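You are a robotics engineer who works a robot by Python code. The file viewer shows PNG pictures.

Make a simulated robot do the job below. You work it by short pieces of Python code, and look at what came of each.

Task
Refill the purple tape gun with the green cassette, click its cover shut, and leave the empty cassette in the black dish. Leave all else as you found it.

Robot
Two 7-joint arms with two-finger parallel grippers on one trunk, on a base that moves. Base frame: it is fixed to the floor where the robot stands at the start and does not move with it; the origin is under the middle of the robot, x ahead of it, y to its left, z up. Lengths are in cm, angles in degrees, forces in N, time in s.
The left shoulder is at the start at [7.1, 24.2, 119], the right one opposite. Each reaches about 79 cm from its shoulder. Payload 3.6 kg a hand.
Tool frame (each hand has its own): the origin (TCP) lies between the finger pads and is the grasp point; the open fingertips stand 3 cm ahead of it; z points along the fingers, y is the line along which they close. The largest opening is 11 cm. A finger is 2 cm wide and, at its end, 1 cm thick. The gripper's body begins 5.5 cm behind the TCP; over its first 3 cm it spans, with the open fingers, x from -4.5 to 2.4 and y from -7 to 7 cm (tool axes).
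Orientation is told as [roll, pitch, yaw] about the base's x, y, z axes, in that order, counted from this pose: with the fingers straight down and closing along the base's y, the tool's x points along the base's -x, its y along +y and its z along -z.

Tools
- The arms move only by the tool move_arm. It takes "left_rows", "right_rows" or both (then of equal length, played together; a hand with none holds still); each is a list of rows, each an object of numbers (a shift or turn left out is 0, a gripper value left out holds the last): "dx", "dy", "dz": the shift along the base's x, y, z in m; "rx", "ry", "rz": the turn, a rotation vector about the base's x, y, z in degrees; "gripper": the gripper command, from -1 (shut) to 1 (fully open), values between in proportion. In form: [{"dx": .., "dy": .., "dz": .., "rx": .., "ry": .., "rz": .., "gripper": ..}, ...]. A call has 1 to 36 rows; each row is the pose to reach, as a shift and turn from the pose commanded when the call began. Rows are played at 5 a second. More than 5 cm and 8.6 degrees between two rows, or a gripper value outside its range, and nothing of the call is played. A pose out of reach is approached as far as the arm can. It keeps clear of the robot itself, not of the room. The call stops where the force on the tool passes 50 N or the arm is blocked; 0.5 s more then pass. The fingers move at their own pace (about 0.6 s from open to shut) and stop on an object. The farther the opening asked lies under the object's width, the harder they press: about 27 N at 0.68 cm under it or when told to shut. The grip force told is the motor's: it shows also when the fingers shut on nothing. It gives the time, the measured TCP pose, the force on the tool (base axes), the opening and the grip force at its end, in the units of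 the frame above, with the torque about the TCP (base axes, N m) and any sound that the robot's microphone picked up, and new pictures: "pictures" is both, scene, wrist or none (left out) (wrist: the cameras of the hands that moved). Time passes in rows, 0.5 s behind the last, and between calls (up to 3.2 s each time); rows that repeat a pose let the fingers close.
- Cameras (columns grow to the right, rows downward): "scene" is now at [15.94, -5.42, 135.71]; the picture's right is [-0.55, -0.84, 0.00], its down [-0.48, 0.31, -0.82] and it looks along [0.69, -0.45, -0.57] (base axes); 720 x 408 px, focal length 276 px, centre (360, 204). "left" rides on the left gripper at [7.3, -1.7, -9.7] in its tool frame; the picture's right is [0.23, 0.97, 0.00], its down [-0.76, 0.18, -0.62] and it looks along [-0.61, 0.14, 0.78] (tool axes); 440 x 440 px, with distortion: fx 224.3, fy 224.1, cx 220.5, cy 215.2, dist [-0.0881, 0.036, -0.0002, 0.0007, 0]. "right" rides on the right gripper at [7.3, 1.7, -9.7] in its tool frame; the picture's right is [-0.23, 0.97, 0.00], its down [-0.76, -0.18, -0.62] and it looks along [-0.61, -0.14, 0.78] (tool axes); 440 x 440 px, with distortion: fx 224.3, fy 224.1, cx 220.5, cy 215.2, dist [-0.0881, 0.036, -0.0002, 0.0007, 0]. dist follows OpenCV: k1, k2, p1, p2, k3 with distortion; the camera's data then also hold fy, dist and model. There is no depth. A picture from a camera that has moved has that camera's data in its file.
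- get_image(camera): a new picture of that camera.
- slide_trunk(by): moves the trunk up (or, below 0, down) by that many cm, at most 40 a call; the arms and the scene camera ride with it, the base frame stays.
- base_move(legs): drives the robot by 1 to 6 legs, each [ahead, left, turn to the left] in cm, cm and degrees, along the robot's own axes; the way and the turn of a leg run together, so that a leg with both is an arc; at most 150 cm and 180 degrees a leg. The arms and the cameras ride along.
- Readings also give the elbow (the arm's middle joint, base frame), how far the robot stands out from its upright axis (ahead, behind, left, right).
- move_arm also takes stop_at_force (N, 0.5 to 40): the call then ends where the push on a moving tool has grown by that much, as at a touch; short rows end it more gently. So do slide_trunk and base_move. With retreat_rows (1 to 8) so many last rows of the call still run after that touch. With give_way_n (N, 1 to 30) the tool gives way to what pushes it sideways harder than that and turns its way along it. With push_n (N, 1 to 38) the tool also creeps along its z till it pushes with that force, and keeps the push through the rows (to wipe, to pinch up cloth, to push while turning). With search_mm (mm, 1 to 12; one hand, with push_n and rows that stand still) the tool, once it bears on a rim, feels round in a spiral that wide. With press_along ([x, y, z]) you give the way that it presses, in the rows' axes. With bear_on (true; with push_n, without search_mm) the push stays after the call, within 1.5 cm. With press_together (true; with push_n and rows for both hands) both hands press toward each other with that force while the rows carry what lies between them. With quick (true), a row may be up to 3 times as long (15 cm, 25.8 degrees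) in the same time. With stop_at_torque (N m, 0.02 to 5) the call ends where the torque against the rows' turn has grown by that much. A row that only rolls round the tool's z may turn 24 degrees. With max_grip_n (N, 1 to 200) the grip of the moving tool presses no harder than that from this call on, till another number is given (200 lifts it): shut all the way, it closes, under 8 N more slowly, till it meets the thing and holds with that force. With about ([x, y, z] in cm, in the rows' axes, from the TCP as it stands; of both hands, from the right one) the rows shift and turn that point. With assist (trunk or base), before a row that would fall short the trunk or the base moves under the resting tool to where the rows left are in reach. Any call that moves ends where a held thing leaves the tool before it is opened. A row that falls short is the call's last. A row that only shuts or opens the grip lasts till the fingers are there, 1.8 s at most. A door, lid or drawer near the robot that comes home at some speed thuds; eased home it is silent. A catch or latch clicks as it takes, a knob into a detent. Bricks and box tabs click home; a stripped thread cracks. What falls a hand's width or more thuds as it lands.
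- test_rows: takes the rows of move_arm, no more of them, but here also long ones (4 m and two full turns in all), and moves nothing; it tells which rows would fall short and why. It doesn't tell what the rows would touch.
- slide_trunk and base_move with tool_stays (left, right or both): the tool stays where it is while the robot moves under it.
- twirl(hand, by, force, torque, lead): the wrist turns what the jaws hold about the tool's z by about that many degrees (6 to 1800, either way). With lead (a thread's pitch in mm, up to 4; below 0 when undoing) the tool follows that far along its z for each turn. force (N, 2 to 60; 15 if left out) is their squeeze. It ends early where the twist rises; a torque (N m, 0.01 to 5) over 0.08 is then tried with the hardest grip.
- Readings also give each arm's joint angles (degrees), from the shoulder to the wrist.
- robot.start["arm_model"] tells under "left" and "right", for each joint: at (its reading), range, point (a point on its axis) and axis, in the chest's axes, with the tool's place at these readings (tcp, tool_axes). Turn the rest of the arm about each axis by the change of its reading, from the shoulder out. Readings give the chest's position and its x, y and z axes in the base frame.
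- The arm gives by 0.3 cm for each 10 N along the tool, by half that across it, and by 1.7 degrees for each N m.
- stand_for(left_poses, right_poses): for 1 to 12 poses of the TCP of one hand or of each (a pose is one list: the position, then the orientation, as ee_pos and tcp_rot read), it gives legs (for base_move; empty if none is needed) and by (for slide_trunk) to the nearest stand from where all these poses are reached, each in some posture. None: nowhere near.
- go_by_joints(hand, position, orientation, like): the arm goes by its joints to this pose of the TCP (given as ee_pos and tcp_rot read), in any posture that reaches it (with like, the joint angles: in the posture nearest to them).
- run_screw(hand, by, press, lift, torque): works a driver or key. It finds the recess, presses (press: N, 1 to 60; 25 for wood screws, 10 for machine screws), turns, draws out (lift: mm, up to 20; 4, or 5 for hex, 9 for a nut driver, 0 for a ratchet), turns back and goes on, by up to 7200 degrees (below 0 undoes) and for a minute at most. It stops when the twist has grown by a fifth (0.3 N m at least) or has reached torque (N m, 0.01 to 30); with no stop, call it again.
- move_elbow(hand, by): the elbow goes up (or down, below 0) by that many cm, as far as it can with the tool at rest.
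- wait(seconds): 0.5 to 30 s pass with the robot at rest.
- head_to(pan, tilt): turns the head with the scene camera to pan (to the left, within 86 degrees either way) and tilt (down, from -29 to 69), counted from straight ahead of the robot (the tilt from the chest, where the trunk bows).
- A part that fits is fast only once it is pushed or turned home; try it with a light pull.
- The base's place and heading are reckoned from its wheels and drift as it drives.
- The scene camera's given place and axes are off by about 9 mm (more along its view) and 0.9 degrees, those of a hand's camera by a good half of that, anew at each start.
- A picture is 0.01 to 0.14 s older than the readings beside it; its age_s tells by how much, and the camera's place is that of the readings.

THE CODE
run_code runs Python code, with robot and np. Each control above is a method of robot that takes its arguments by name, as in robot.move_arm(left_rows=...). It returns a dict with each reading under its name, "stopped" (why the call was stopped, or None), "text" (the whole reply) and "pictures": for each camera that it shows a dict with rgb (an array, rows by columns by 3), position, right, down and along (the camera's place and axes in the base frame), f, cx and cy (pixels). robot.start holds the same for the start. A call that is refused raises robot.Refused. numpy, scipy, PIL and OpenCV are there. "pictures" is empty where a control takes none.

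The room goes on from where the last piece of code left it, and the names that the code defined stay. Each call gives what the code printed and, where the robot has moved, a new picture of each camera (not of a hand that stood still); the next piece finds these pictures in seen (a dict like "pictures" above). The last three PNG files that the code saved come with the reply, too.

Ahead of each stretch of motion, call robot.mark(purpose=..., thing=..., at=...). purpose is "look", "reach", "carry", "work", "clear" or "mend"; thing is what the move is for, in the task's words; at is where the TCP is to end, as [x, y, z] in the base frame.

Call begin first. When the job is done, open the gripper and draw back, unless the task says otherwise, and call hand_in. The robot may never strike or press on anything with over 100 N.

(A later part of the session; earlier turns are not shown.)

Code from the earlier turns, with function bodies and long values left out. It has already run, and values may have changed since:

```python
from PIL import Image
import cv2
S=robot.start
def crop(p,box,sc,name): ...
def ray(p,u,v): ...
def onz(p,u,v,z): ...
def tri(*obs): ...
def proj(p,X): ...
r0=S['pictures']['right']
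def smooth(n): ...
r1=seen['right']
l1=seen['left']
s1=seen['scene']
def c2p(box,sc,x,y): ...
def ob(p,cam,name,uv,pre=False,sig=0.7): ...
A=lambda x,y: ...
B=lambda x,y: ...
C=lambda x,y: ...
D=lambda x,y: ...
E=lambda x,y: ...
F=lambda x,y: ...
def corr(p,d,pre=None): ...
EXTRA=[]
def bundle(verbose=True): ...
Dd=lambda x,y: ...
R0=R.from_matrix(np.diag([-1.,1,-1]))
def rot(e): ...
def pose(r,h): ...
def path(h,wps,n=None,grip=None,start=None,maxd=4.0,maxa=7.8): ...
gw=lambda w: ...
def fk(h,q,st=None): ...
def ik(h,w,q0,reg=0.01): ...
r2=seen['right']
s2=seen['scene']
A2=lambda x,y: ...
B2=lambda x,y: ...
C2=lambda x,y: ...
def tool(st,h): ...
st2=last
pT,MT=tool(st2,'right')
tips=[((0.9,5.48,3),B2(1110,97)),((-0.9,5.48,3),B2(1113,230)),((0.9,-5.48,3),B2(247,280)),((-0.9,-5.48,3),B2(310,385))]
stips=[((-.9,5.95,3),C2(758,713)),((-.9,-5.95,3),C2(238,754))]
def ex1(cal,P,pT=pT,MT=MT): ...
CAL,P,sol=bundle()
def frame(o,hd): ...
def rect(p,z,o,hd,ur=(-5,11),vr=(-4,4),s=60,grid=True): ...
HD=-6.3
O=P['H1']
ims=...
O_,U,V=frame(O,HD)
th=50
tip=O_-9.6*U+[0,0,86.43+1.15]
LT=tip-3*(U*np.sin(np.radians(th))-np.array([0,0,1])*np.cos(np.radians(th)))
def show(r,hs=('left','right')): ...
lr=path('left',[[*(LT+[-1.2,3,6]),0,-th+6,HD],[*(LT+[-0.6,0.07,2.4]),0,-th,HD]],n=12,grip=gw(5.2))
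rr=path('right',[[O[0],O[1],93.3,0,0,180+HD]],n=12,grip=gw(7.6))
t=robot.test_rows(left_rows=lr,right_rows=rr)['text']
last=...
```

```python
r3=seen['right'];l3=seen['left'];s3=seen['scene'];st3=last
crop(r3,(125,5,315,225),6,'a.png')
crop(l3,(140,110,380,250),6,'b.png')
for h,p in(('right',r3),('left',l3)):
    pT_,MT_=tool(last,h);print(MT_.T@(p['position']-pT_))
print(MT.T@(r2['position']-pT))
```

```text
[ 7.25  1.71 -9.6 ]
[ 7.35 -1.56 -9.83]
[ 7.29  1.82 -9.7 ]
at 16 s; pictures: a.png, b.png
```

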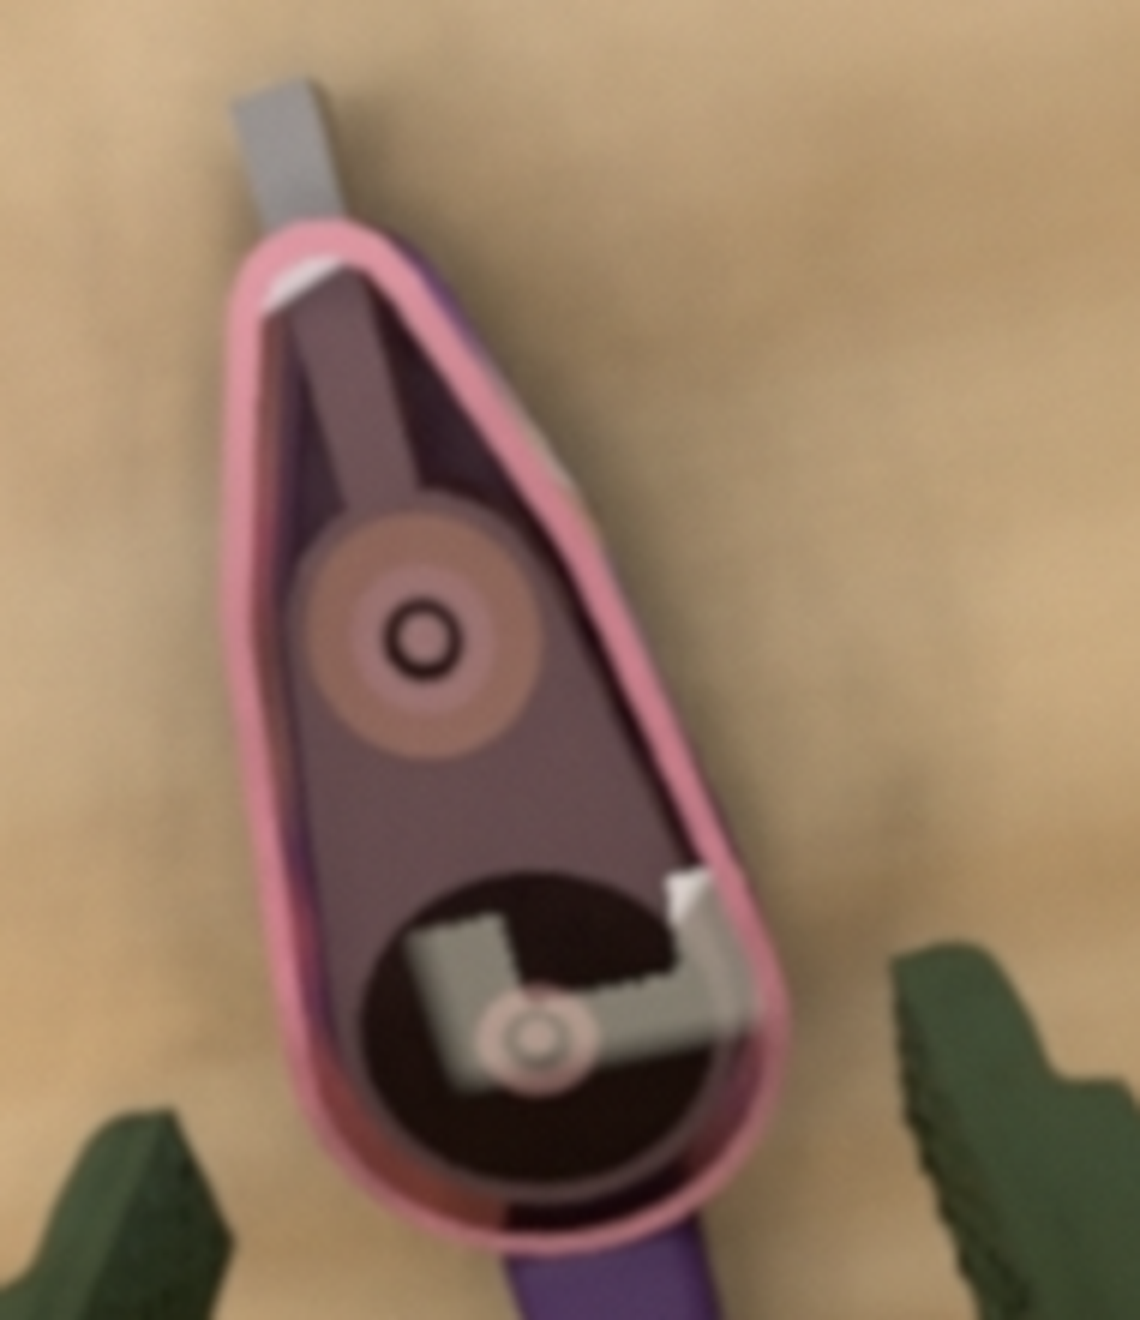

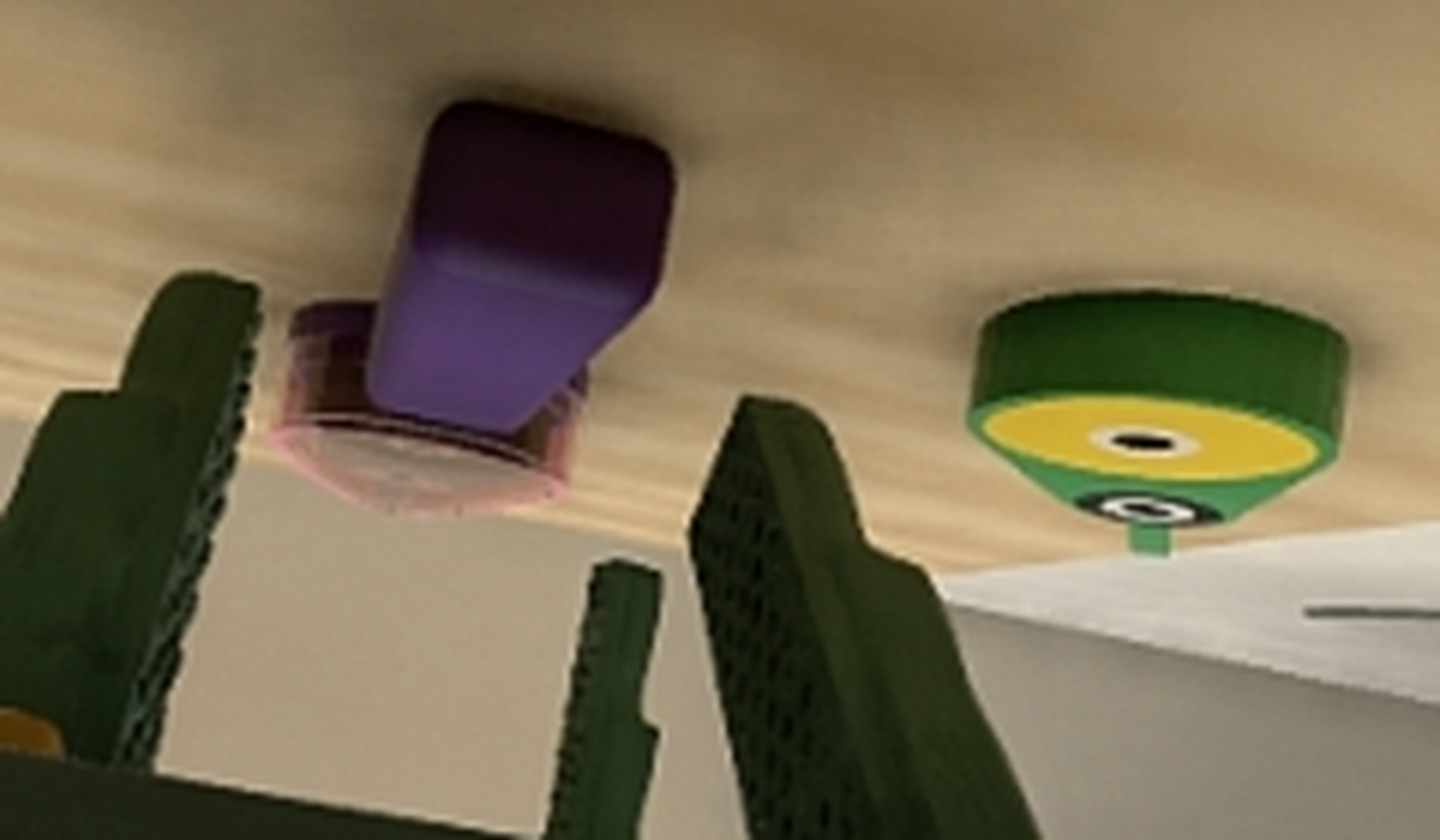

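```python
A3=lambda x,y:c2p((125,5),6,x,y);B3=lambda x,y:c2p((140,110),6,x,y)
for n,uv in dict(H1=A3(537,1040),H2=A3(423,638),Ht=A3(270,93)).items(): ob(r3,'right',n,uv,sig=0.7)
for n,uv in dict(G1=B3(1143,441),G2=B3(1148,510),Gt=B3(1150,556),HE=B3(528,285),HB=B3(560,118)).items(): ob(l3,'left',n,uv,sig=0.8 if n[0]=='G' else 2)
pL3,ML3=tool(st3,'left');pR3,MR3=tool(st3,'right')
ltips=[((0.9,-2.61,3),B3(260,287)),((0.9,2.61,3),B3(742,396)),((-0.9,2.61,3),B3(688,522))]
def ex2(cal,P):
    o=[];c=corr(l3,cal['left'])
    for X,uv in ltips: o+=list((proj(c,pL3+ML3@X)[0]-uv)/2.5)
    o+=list((proj(c,pR3+MR3@[0,-4.28,3])[0]-B3(628,563))/1.5)
    o+=[(P['HB'][2]-P['b2'][2])/0.05,(P['HB'][0]-P['HE'][0])/0.1,(P['HB'][1]-P['HE'][1])/0.1]
    return o
EXTRA[:]=[ex1,ex2]
CAL,P,sol=bundle()
print(np.array(ex2(CAL,P)))
d=P['H2']-P['H1'];print(np.degrees(np.arctan2(d[1],d[0])));d=P['Ht']-P['HE'];print(np.degrees(np.arctan2(d[1],d[0])))
CAMP=dict(left=np.array([7.3,-1.7,-9.7]),right=np.array([7.3,1.7,-9.7]))
print('tcp from cam',r3['position']-MR3@CAMP['right'],l3['position']-ML3@CAMP['left'])
for i in range(2):
    g=robot.get_image(camera='right');print([k for k in g],g['pictures']['right']['position'],r3['position'],g.get('right_ee_pos'))
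```

```text
cost 22.50567431933768 167 {'scene': array([ 0.67, -0.09,  1.07, -0.4 , -0.08, -0.53]), 'left': array([-0.06,  0.28, -0.44, -0.16, -0.02, -0.75]), 'right': array([ 0.13, -0.35,  0.1 ,  0.2 ,  0.58,  0.23])} [ 0.17 -0.41  0.09]
G1 [ 59.46 -34.63  88.19]
G2 [ 63.47 -32.34  88.19]
Gt [ 67.19 -30.23  88.19]
H1 [ 67.31 -44.4   88.79]
H2 [ 71.87 -44.91  88.79]
HB [ 55.86 -43.24  86.7 ]
HE [ 55.83 -43.21  88.64]
Ht [ 76.19 -45.4   88.68]
b1 [ 91.14 -28.42  86.69]
b2 [ 51.76 -24.    86.68]
b3 [ 83.99 -90.05  86.68]
b4 [ 44.63 -85.24  86.69]
[ 0.37  0.49 -0.82  0.16 -0.65  0.37 -0.4   0.36  0.39  0.35 -0.3 ]
-6.345986527671044
-6.146125258111948
tcp from cam [ 67.28 -44.56  93.23] [ 54.61 -43.07  92.04]
['stopped', 'text', 'taken', 'pictures'] [ 74.35 -47.06 102.93] [ 74.35 -47.06 102.93] None
['stopped', 'text', 'taken', 'pictures'] [ 74.35 -47.06 102.93] [ 74.35 -47.06 102.93] None
at 16 s; pictures: none, as the robot has not moved
```

```python
ZB=86.65;HD=-6.3;O=P['H1'].copy();O_,U,V=frame(O,HD);Z=np.array([0,0,1.])
CMD=dict(left=(np.array([54.7,-43.12,92.0]),np.array([0.15,-50,-6.5])),right=(np.array([67.29,-44.54,93.28]),np.array([0,0,173.65])))
def mv(left=None,right=None,n=None,lg=None,rg=None,ltail=(),rtail=(),test=True,maxd=4.0,**kw):
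    global last
    a={}
    if n is None: n=max(len(path(h,w,start=CMD[h],maxd=maxd)) for h,w in(('left',left),('right',right)) if w is not None)
    for h,w,g,tl in(('left',left,lg,ltail),('right',right,rg,rtail)):
        if w is not None:
            rows=path(h,w,n=n,grip=g,start=CMD[h])
            rows+=[dict(rows[-1],**({} if x is None else dict(gripper=x))) for x in tl]
            a[h+'_rows']=rows
    m=max(len(v) for v in a.values())
    for k in a: a[k]+=[a[k][-1]]*(m-len(a[k]))
    if test:
        t=robot.test_rows(**a)['text']
        if 'every row' not in t: print('NOT MOVED',t);return False
    last=robot.move_arm(**a,**kw)
    for h,w in(('left',left),('right',right)):
        if w is not None:
            CMD[h]=(np.array(w[-1][:3],float),np.array(w[-1][3:],float))
            if last['stopped']: CMD[h]=(pose(last,h)[0],CMD[h][1])
    show(last);return not last['stopped']
tip=O_-6.0*U+Z*(ZB+1.1)
LT=tip-3*(U*np.sin(np.radians(th))-Z*np.cos(np.radians(th)));print(LT)
robot.mark(purpose="reach",thing="handle of the purple tape gun",at=[float(x) for x in LT])
mv(left=[[*LT,0,-th,HD]],right=[[O[0],O[1],90.7,0,0,180+HD]],n=5,ltail=[-1])
```

```text
[ 59.06 -43.49  89.68]
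t 17.9 stopped: None
left [59.2, -43.6, 89.78] [0.4, -49.8, -6.4] F [0.6, 1.1, 1.4] T [-0.02, 0.02, 0.04] w 2.74 g 27.2
right [67.38, -44.15, 90.66] [0.0, 0.0, 173.6] F [0.1, 0.0, -0.2] T [0.01, -0.01, 0.02] w 7.59 g 0.0
at 18 s; pictures: scene, right, left
```

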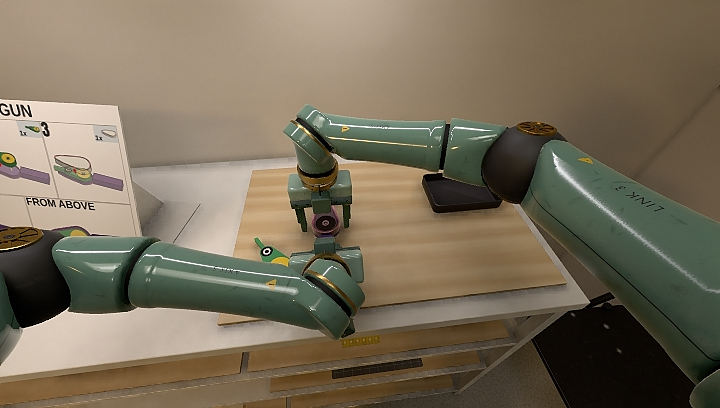

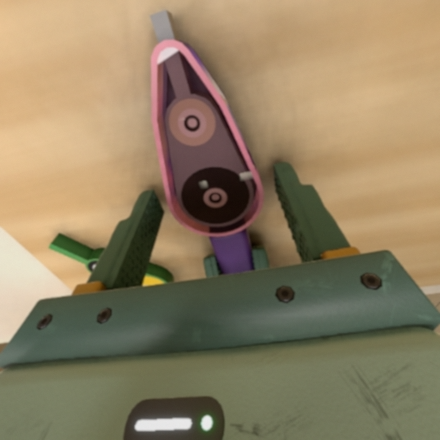

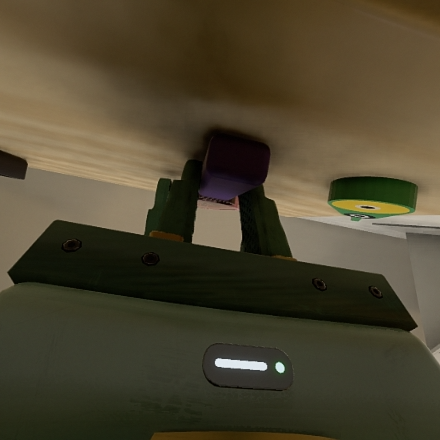

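```python
r4=seen['right'];l4=seen['left'];s4=seen['scene'];st4=last
AX=np.mean([tool(st,'right')[1].T@np.stack([p['right'],p['down'],p['along']],1) for st,p in((S,r0),(st2,r2),(st3,r3),(st4,r4))],0);print(AX)
def tcam(p,pos=(0,0,0),e=(0,0,180)):
    M=(rot(e)*R0).as_matrix();Ax=M@AX;q=dict(p);q.update(position=np.array(pos)+M@CAMP['right'],right=Ax[:,0],down=Ax[:,1],along=Ax[:,2]);return corr(q,CAL['right'])
print(r4['position']-tool(st4,'right')[1]@CAMP['right'])
c=tcam(r4)
Image.fromarray(np.vstack([rect(c,z,(0,0),0,vr=(-5,5),s=60) for z in(-1.55,-3.0)])).save('a.png')
crop(l4,(140,120,300,250),8,'b.png')
crop(s4,(285,180,365,260),12,'c.png')
```

```text
[[-0.23 -0.76 -0.61]
 [ 0.97 -0.18 -0.14]
 [-0.   -0.62  0.78]]
[ 67.28 -44.31  90.86]
at 18 s; pictures: a.png, b.png, c.png
```

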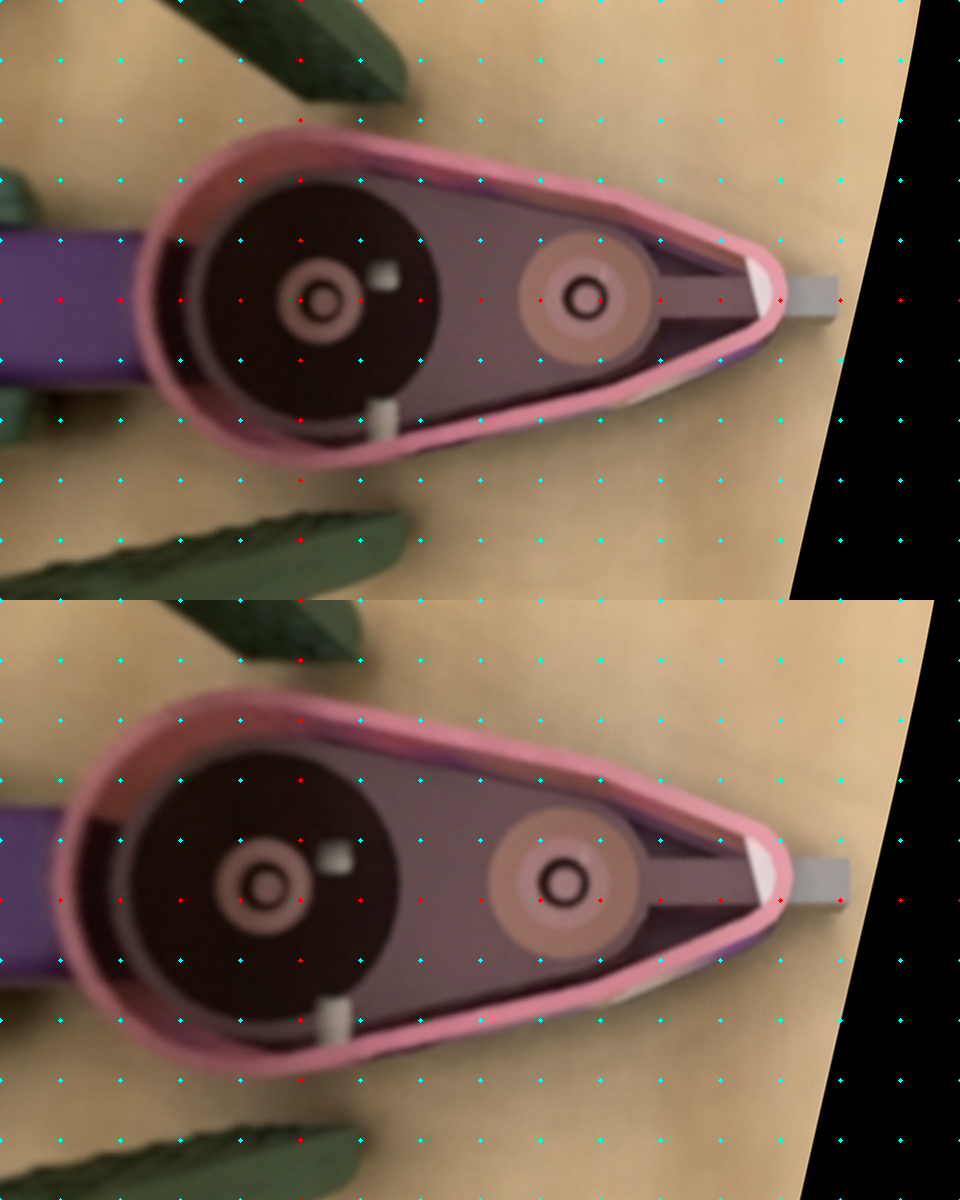

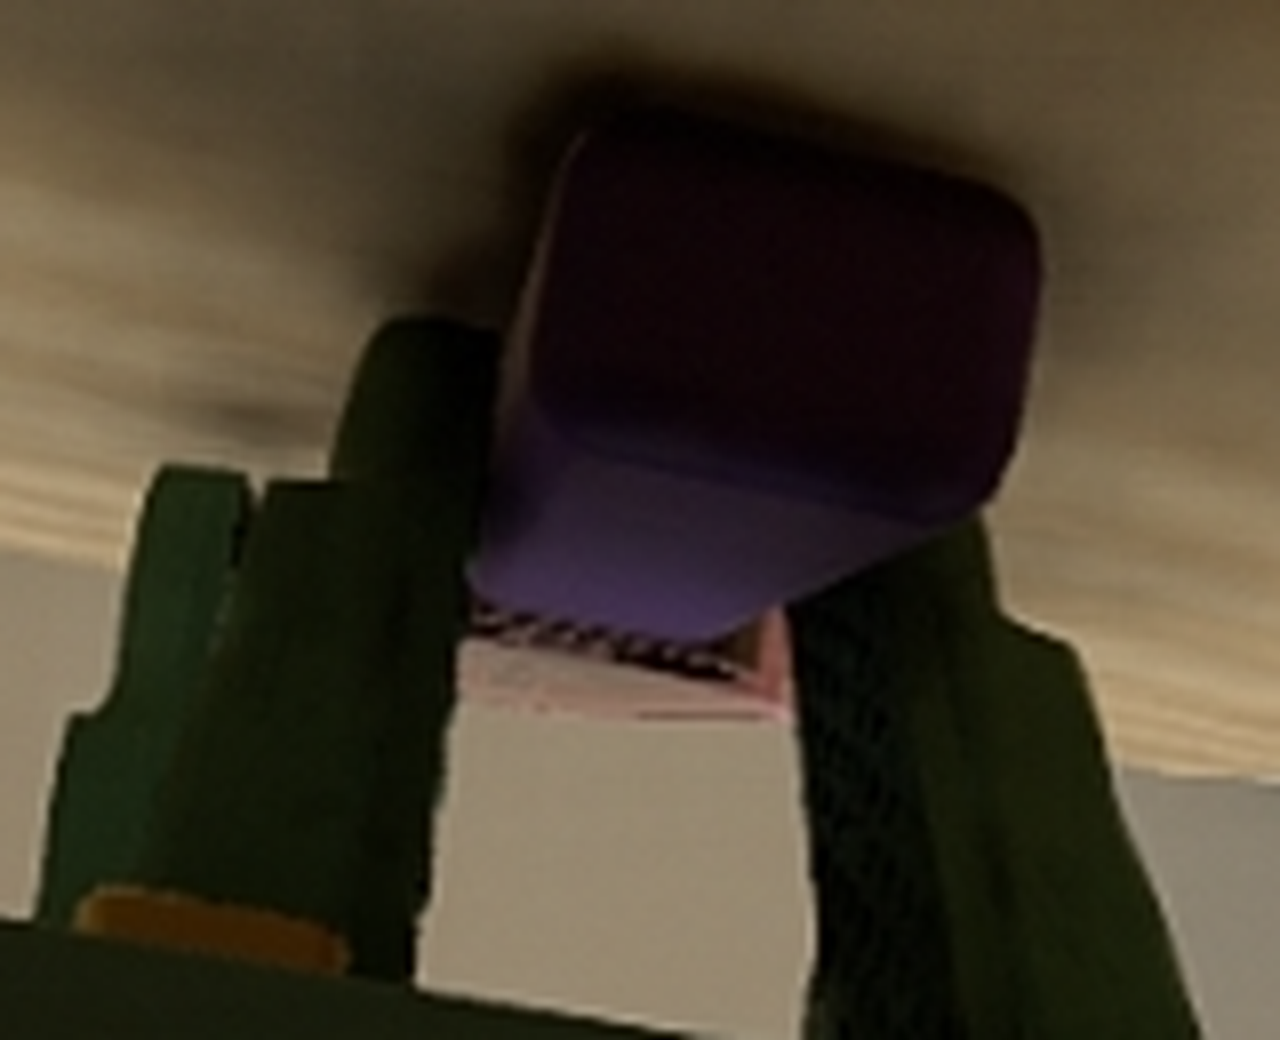

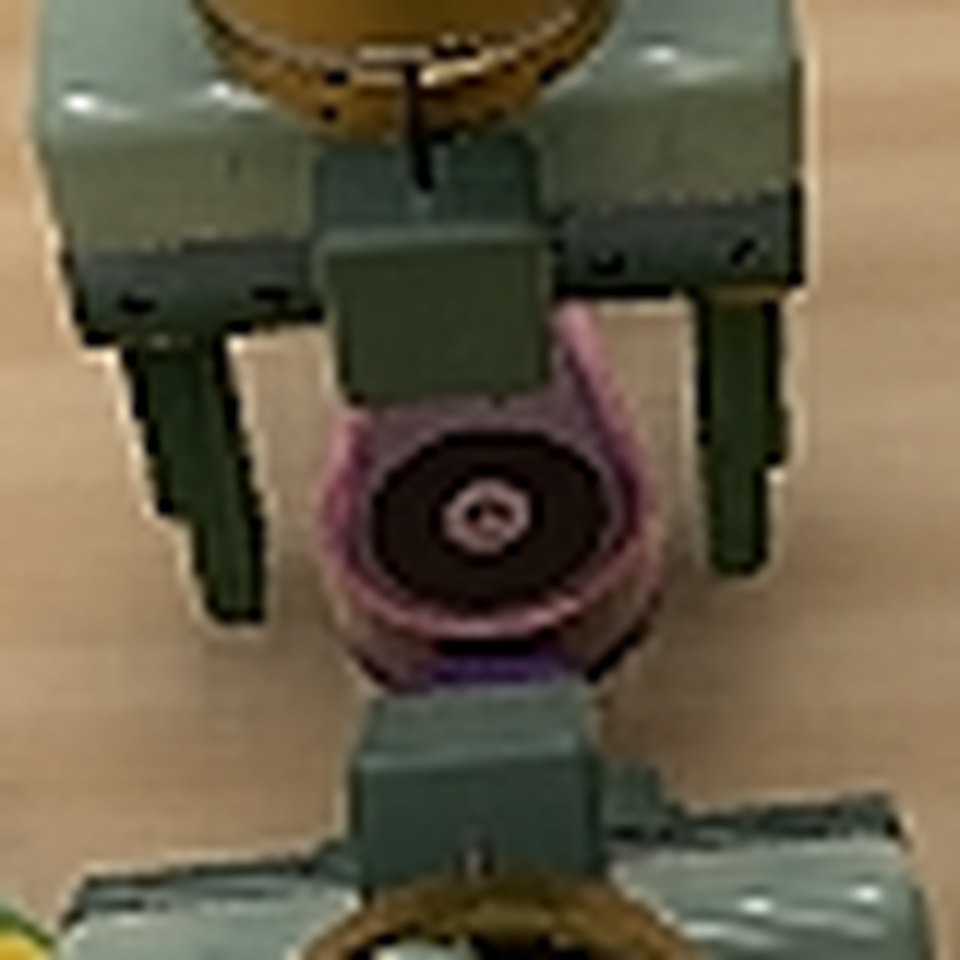

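```python
YG=180+HD
PG=np.array([O[0],O[1],90.7])-0.06*V
robot.mark(purpose="work",thing="cover of the purple tape gun",at=[float(PG[0]),float(PG[1]),92.2])
mv(right=[[*PG,0,0,YG]],n=1,rtail=[-1],test=False,pictures='wrist')
r5=last['pictures']['right'];st5=last
mv(right=[[*(PG+[0,0,1.5]),0,0,YG]],n=6,test=False,stop_at_force=28)
```

```text
t 19.0 stopped: None
left [59.2, -43.61, 89.77] [0.4, -49.9, -6.3] F [1.8, -0.9, 2.7] T [-0.05, -0.04, 0.01] w 2.74 g 26.8
right [67.32, -44.3, 90.72] [0.0, -0.1, 173.5] F [-2.5, 0.4, 2.4] T [-0.01, -0.02, -0.05] w 5.69 g 26.9
t 20.5 stopped: None
left [59.19, -43.6, 89.77] [0.3, -50.0, -6.3] F [-0.2, -1.9, 1.2] T [-0.01, -0.2, -0.01] w 2.74 g 27.2
right [67.35, -44.33, 92.14] [0.0, -0.1, 173.5] F [0.5, -1.0, -0.9] T [0.0, -0.01, 0.0] w 5.69 g 27.2
  > heard: pop
at 21 s; pictures: scene, right
```

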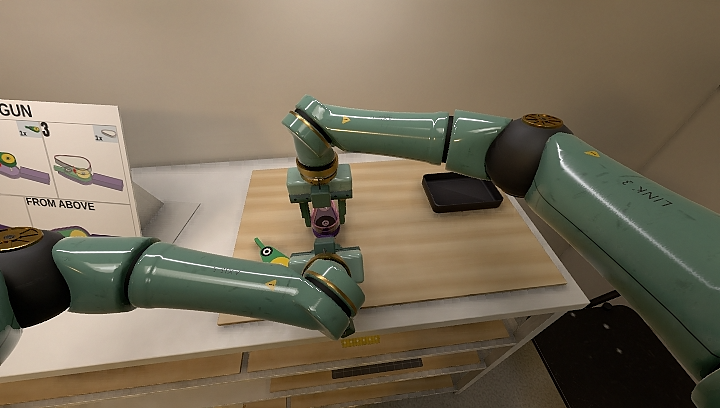

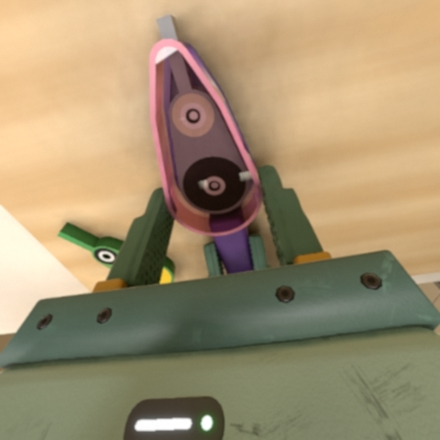

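```python
r6=seen['right'];st6=last
Image.fromarray(np.vstack([rect(tcam(p),-1.55,(0,0),0,s=70) for p in(r5,r6)])).save('a.png')
l6=robot.get_image(camera='left')['pictures']['left'];crop(l6,(140,120,300,250),8,'b.png')
```

```text
at 21 s; pictures: a.png, b.png
```

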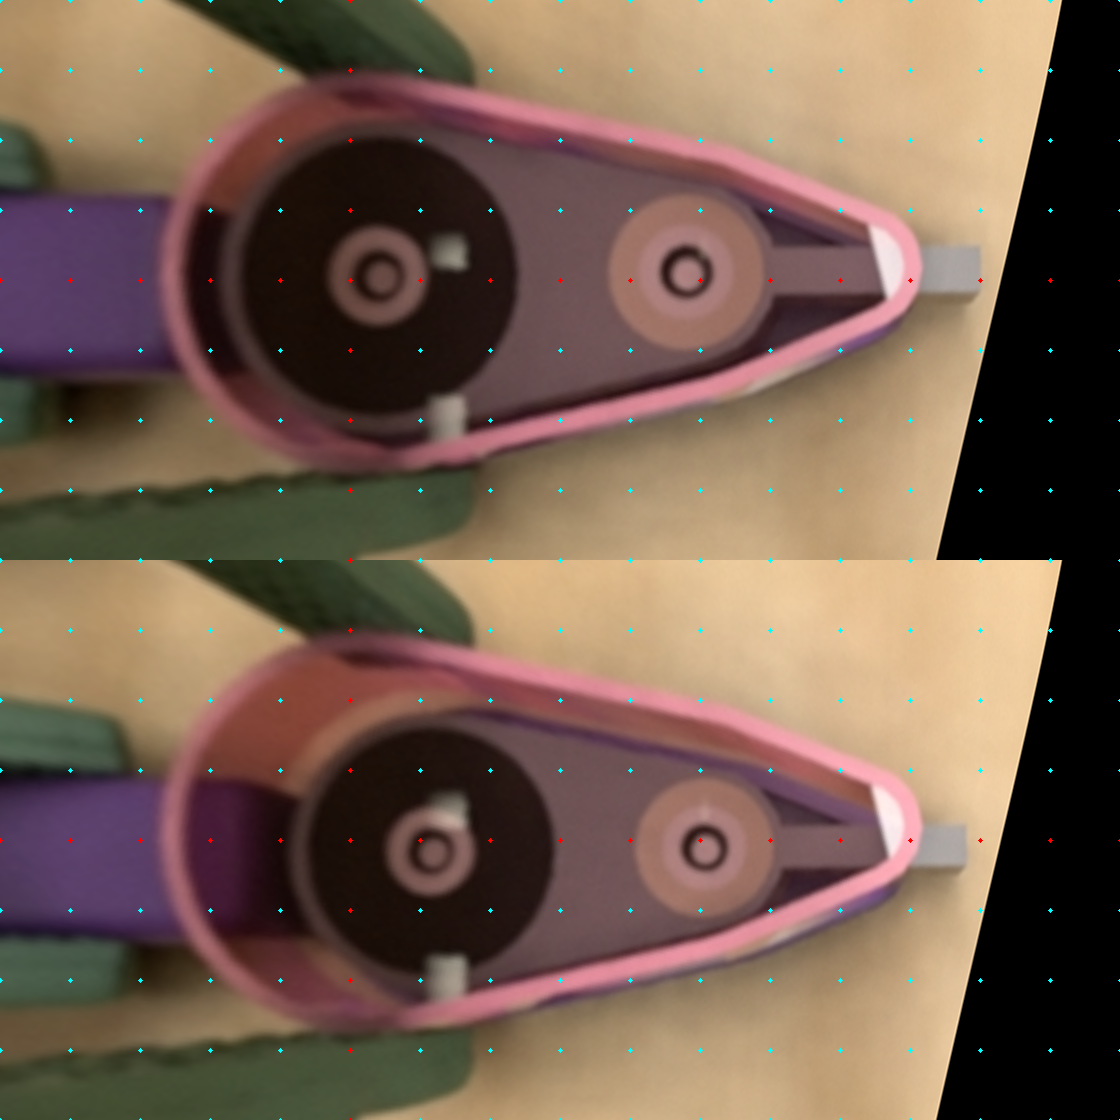

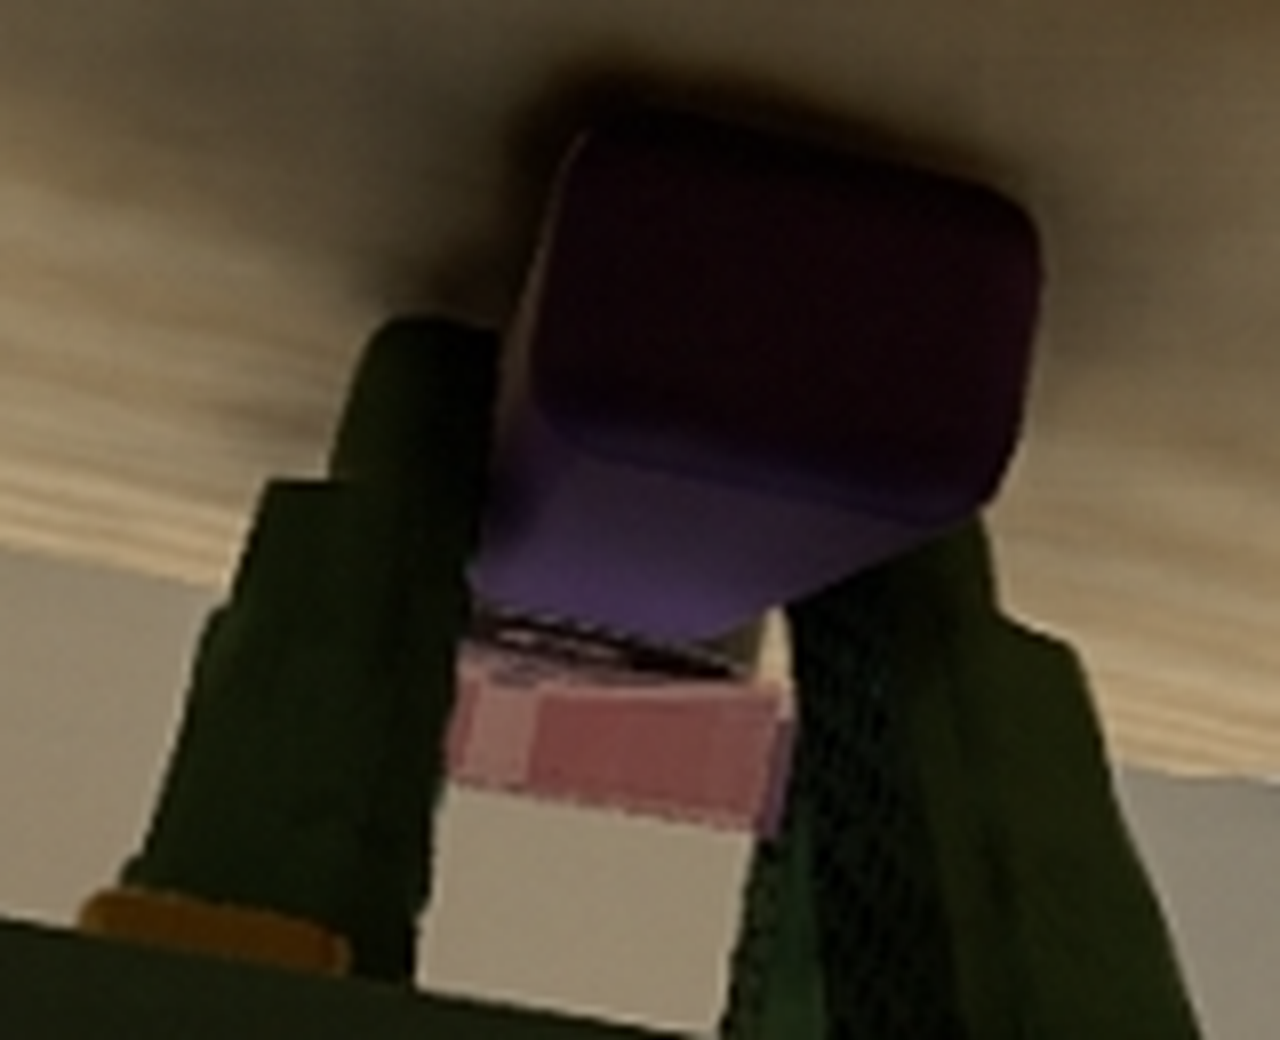

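```python
PC=PG-11.5*V
robot.mark(purpose="carry",thing="cover of the purple tape gun",at=[float(PC[0]),float(PC[1]),90.2])
W=lambda p,z,y=None:[p[0],p[1],z,0,0,YG if y is None else y]
if mv(right=[W(PG,93.6),W(PG-3*V,94.8),W(PC+2.5*V,94.2),W(PC,90.9)],n=9):
    mv(right=[W(PC,89.8)],n=6,test=False,stop_at_force=3)
```

```text
t 22.9 stopped: None
left [59.18, -43.59, 89.77] [0.3, -50.0, -6.3] F [-0.4, 0.5, 1.9] T [-0.04, -0.07, -0.03] w 2.74 g 27.1
right [66.24, -56.02, 90.86] [0.0, -0.1, 173.5] F [-0.2, -0.2, -0.2] T [0.0, 0.01, -0.05] w 5.69 g 26.8
t 24.5 stopped: stopped in row 6 (right hand): the force on the tool changed by as much as was asked; the commanded pose now lies on the row's line, as far along as the tool got
left [59.17, -43.59, 89.77] [0.3, -50.0, -6.3] F [0.2, 0.6, 1.2] T [-0.02, -0.01, 0.04] w 2.74 g 27.2
right [66.01, -55.77, 90.16] [0.0, -0.1, 173.5] F [-0.7, -0.2, -0.9] T [0.03, 0.01, 0.01] w 5.69 g 26.9
  > stopped in row 6 (right hand): the force on the tool changed by as much as was asked; the commanded pose now lies on the row's line, as far along as the tool got
at 24 s; pictures: scene, right
```

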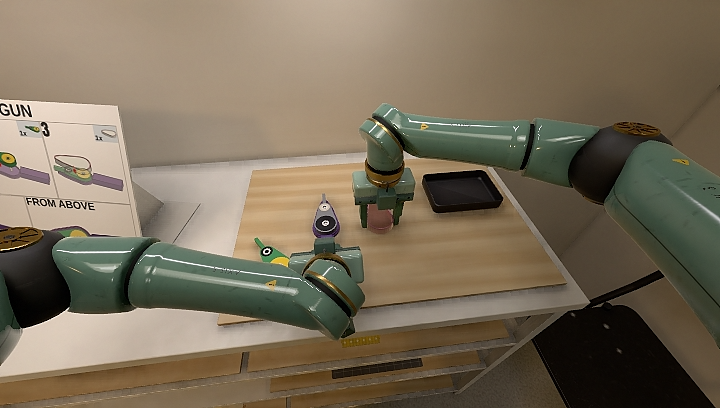

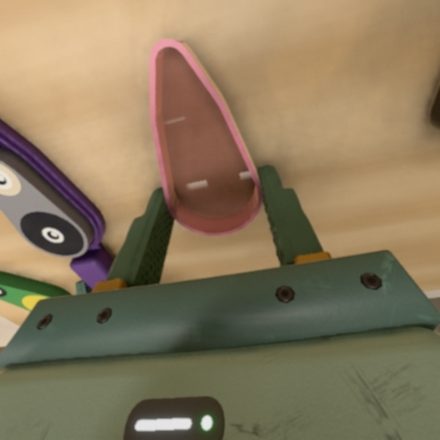

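```python
r7=seen['right'];st7=last
CMD['right']=(np.array([PC[0],PC[1],90.15]),CMD['right'][1])
crop(r7,(0,105,150,315),6,'a.png')
crop(seen['scene'],(295,180,415,260),10,'b.png')
print(r7['position']-tool(st7,'right')[1]@CAMP['right'],PC)
```

```text
[ 66.02 -55.8   90.31] [ 66.04 -55.89  90.7 ]
at 24 s; pictures: a.png, b.png
```

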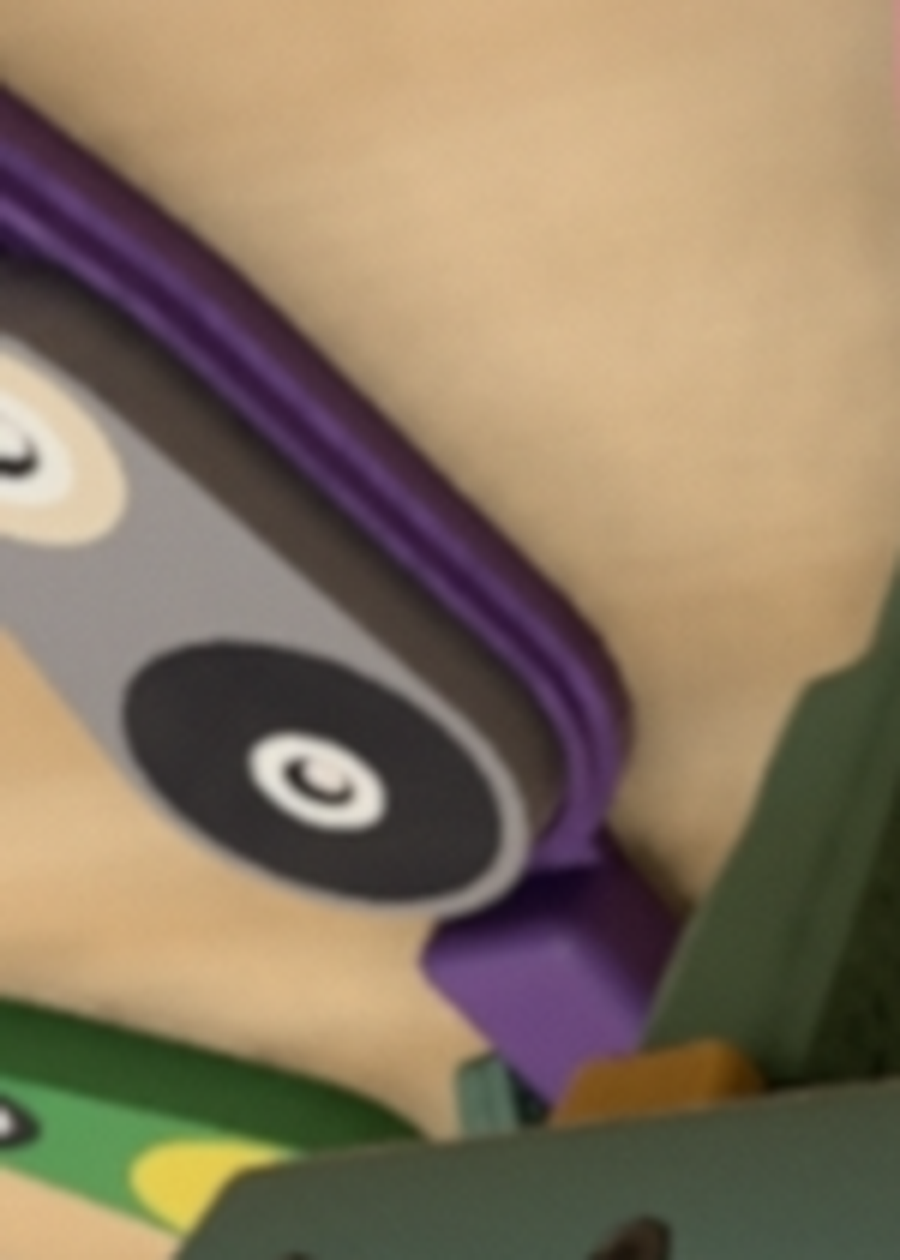

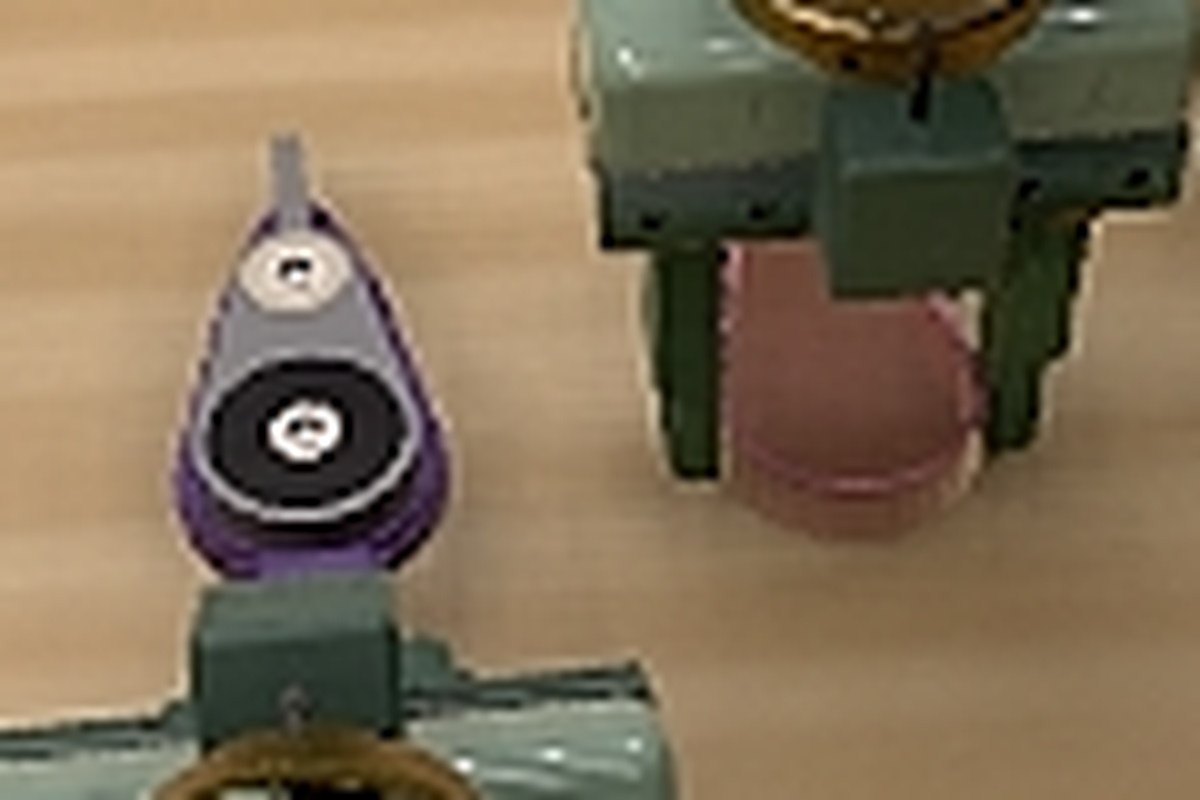

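```python
c7=tcam(r7,[66.03,-55.83,90.18],[0,0,YG-0.1])
def overlay(c,box,sc,lines,name):
    im=np.array(Image.fromarray(c['rgb']).crop(box).resize(((box[2]-box[0])*sc,(box[3]-box[1])*sc),Image.LANCZOS))
    for X,col in lines:
        for uv in (proj(c,X)+0.5-box[:2])*sc: cv2.circle(im,(int(uv[0]),int(uv[1])),1,col,-1)
    Image.fromarray(im).save(name)
def circ(o,r,z,a0=0,a1=360,n=60): 
    a=np.radians(np.linspace(a0,a1,n));return np.array([o[0],o[1],z])+r*(np.cos(a)[:,None]*U+np.sin(a)[:,None]*V)
print(onz(c7,*c2p((0,105),6,318,781),88.8),onz(c7,*c2p((0,105),6,318,781),88.7))
Oc=O+0.1*U+0.03*V
overlay(c7,np.array([10,170,120,290]),10,[(circ(Oc,2.3,88.78),(255,0,0)),(circ(Oc,2.9,86.65,170,282,30),(0,255,0)),(circ(Oc,2.9,87.2,170,282,30),(255,255,0)),(circ(Oc,2.6,87.5,170,282,30),(0,255,255))],'a.png')
```

```text
[ 67.45 -44.46  88.8 ] [ 67.39 -44.33  88.7 ]
at 24 s; pictures: a.png
```

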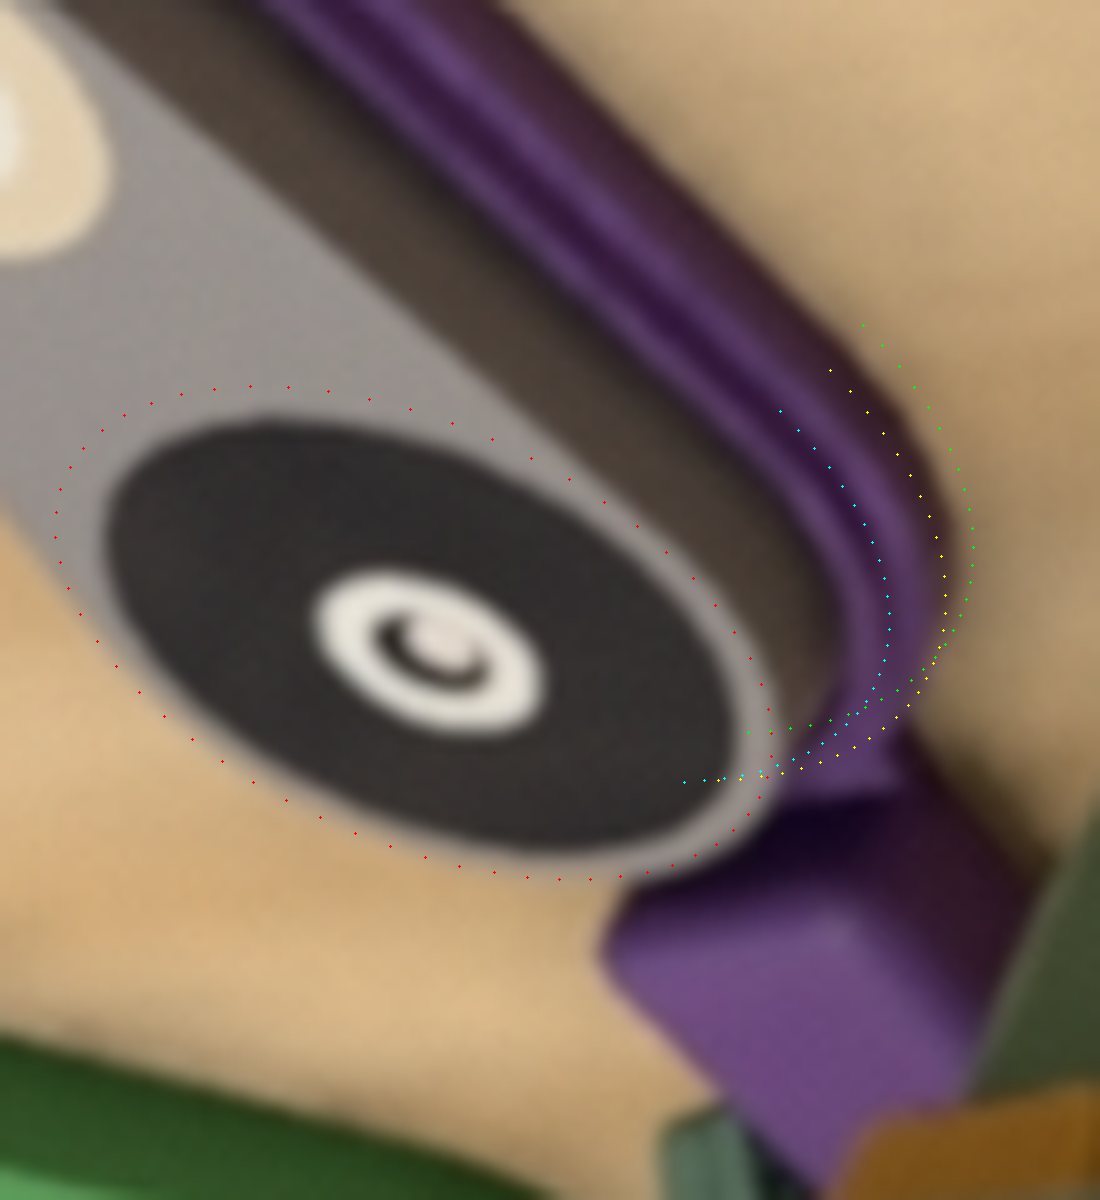

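```python
robot.mark(purpose="clear",thing="cover of the purple tape gun",at=[float(PC[0]),float(PC[1]),90.15])
last=robot.move_arm(right_rows=[dict(gripper=gw(7.0))])
PK=PG+0.08*U
robot.mark(purpose="reach",thing="empty cassette",at=[float(PK[0]),float(PK[1]),90.85])
mv(right=[W(PC,92.6),W(PC+2.5*V,93.9),W(PK-2.0*V,93.9),W(PK,92.6),W(PK,90.85)],n=11)
```

```text
t 27.8 stopped: None
left [59.17, -43.6, 89.77] [0.3, -50.0, -6.3] F [-0.4, 0.2, 3.0] T [0.01, -0.03, -0.06] w 2.74 g 26.6
right [67.38, -44.43, 90.86] [0.1, -0.1, 173.5] F [0.3, 0.1, -0.3] T [-0.02, -0.01, 0.0] w 7.02 g 0.1
at 28 s; pictures: scene, right
```

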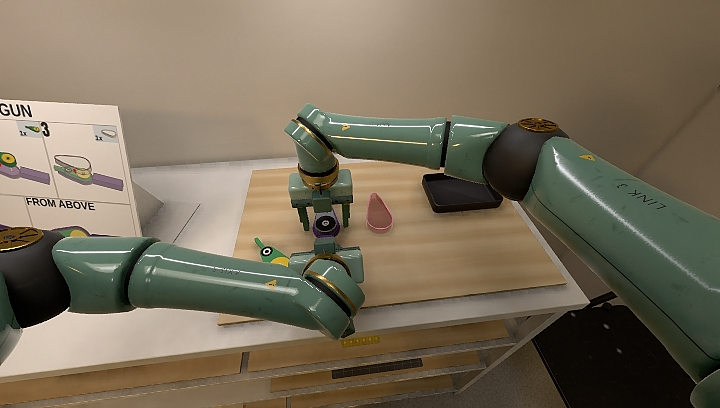

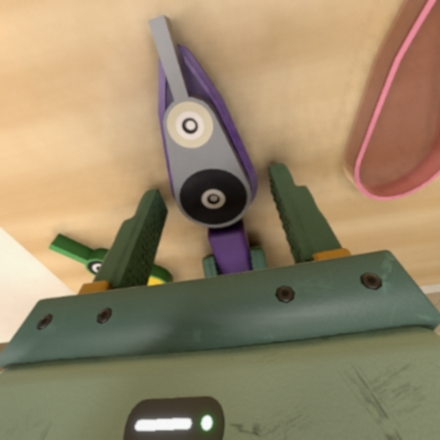

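```python
r8=seen['right'];st8=last
Image.fromarray(rect(tcam(r8),-2.08,(0,0),0,s=80)).save('a.png')
```

```text
at 28 s; pictures: a.png
```

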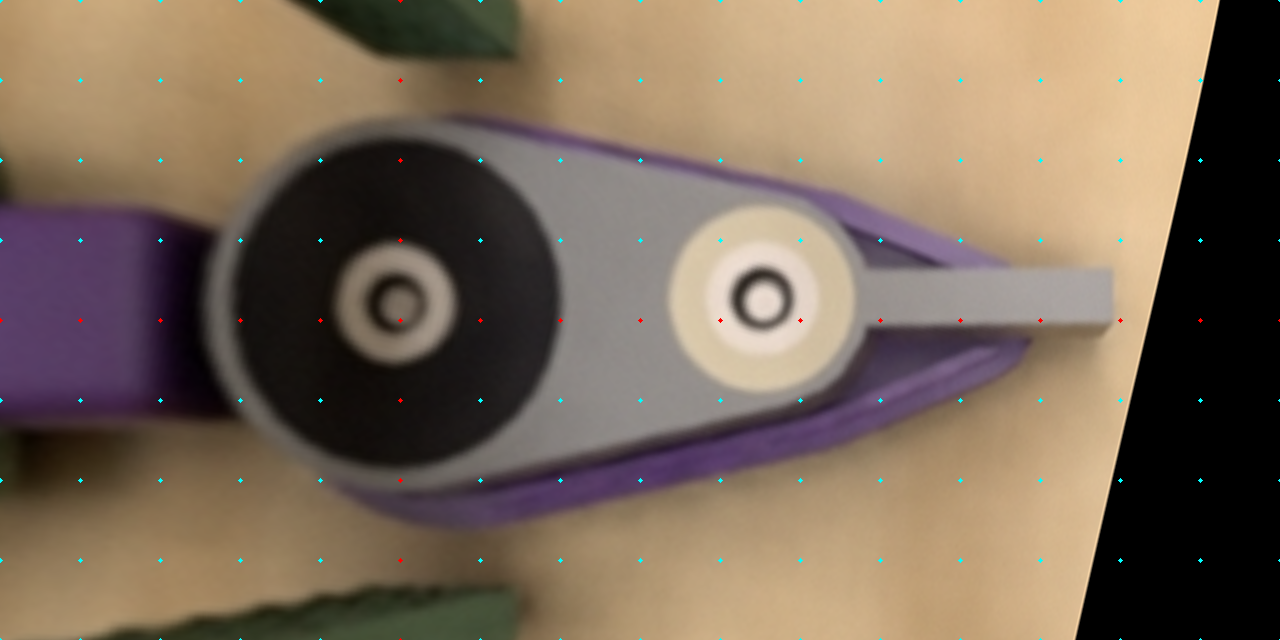

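```python
PK=PK+0.1*V
robot.mark(purpose="work",thing="empty cassette",at=[float(PK[0]),float(PK[1]),93.2])
mv(right=[W(PK,90.85)],n=1,rtail=[-1],test=False,pictures='wrist')
r9=last['pictures']['right'];st9=last
mv(right=[W(PK,93.2)],n=7,test=False,stop_at_force=22)
```

```text
t 28.8 stopped: None
left [59.19, -43.58, 89.77] [0.3, -50.0, -6.2] F [-0.1, 0.7, 2.4] T [-0.05, -0.13, -0.03] w 2.74 g 26.9
right [67.57, -44.4, 90.83] [0.1, -0.2, 173.5] F [-1.3, -0.7, 1.3] T [0.0, 0.05, -0.01] w 4.52 g 26.6
t 30.5 stopped: None
left [59.19, -43.59, 89.77] [0.3, -50.0, -6.2] F [1.0, -0.1, 2.4] T [-0.05, -0.05, 0.05] w 2.74 g 26.7
right [67.36, -44.13, 93.1] [0.1, -0.2, 173.5] F [-0.5, -0.4, -0.5] T [0.0, -0.03, 0.0] w 4.52 g 26.9
at 31 s; pictures: scene, right
```

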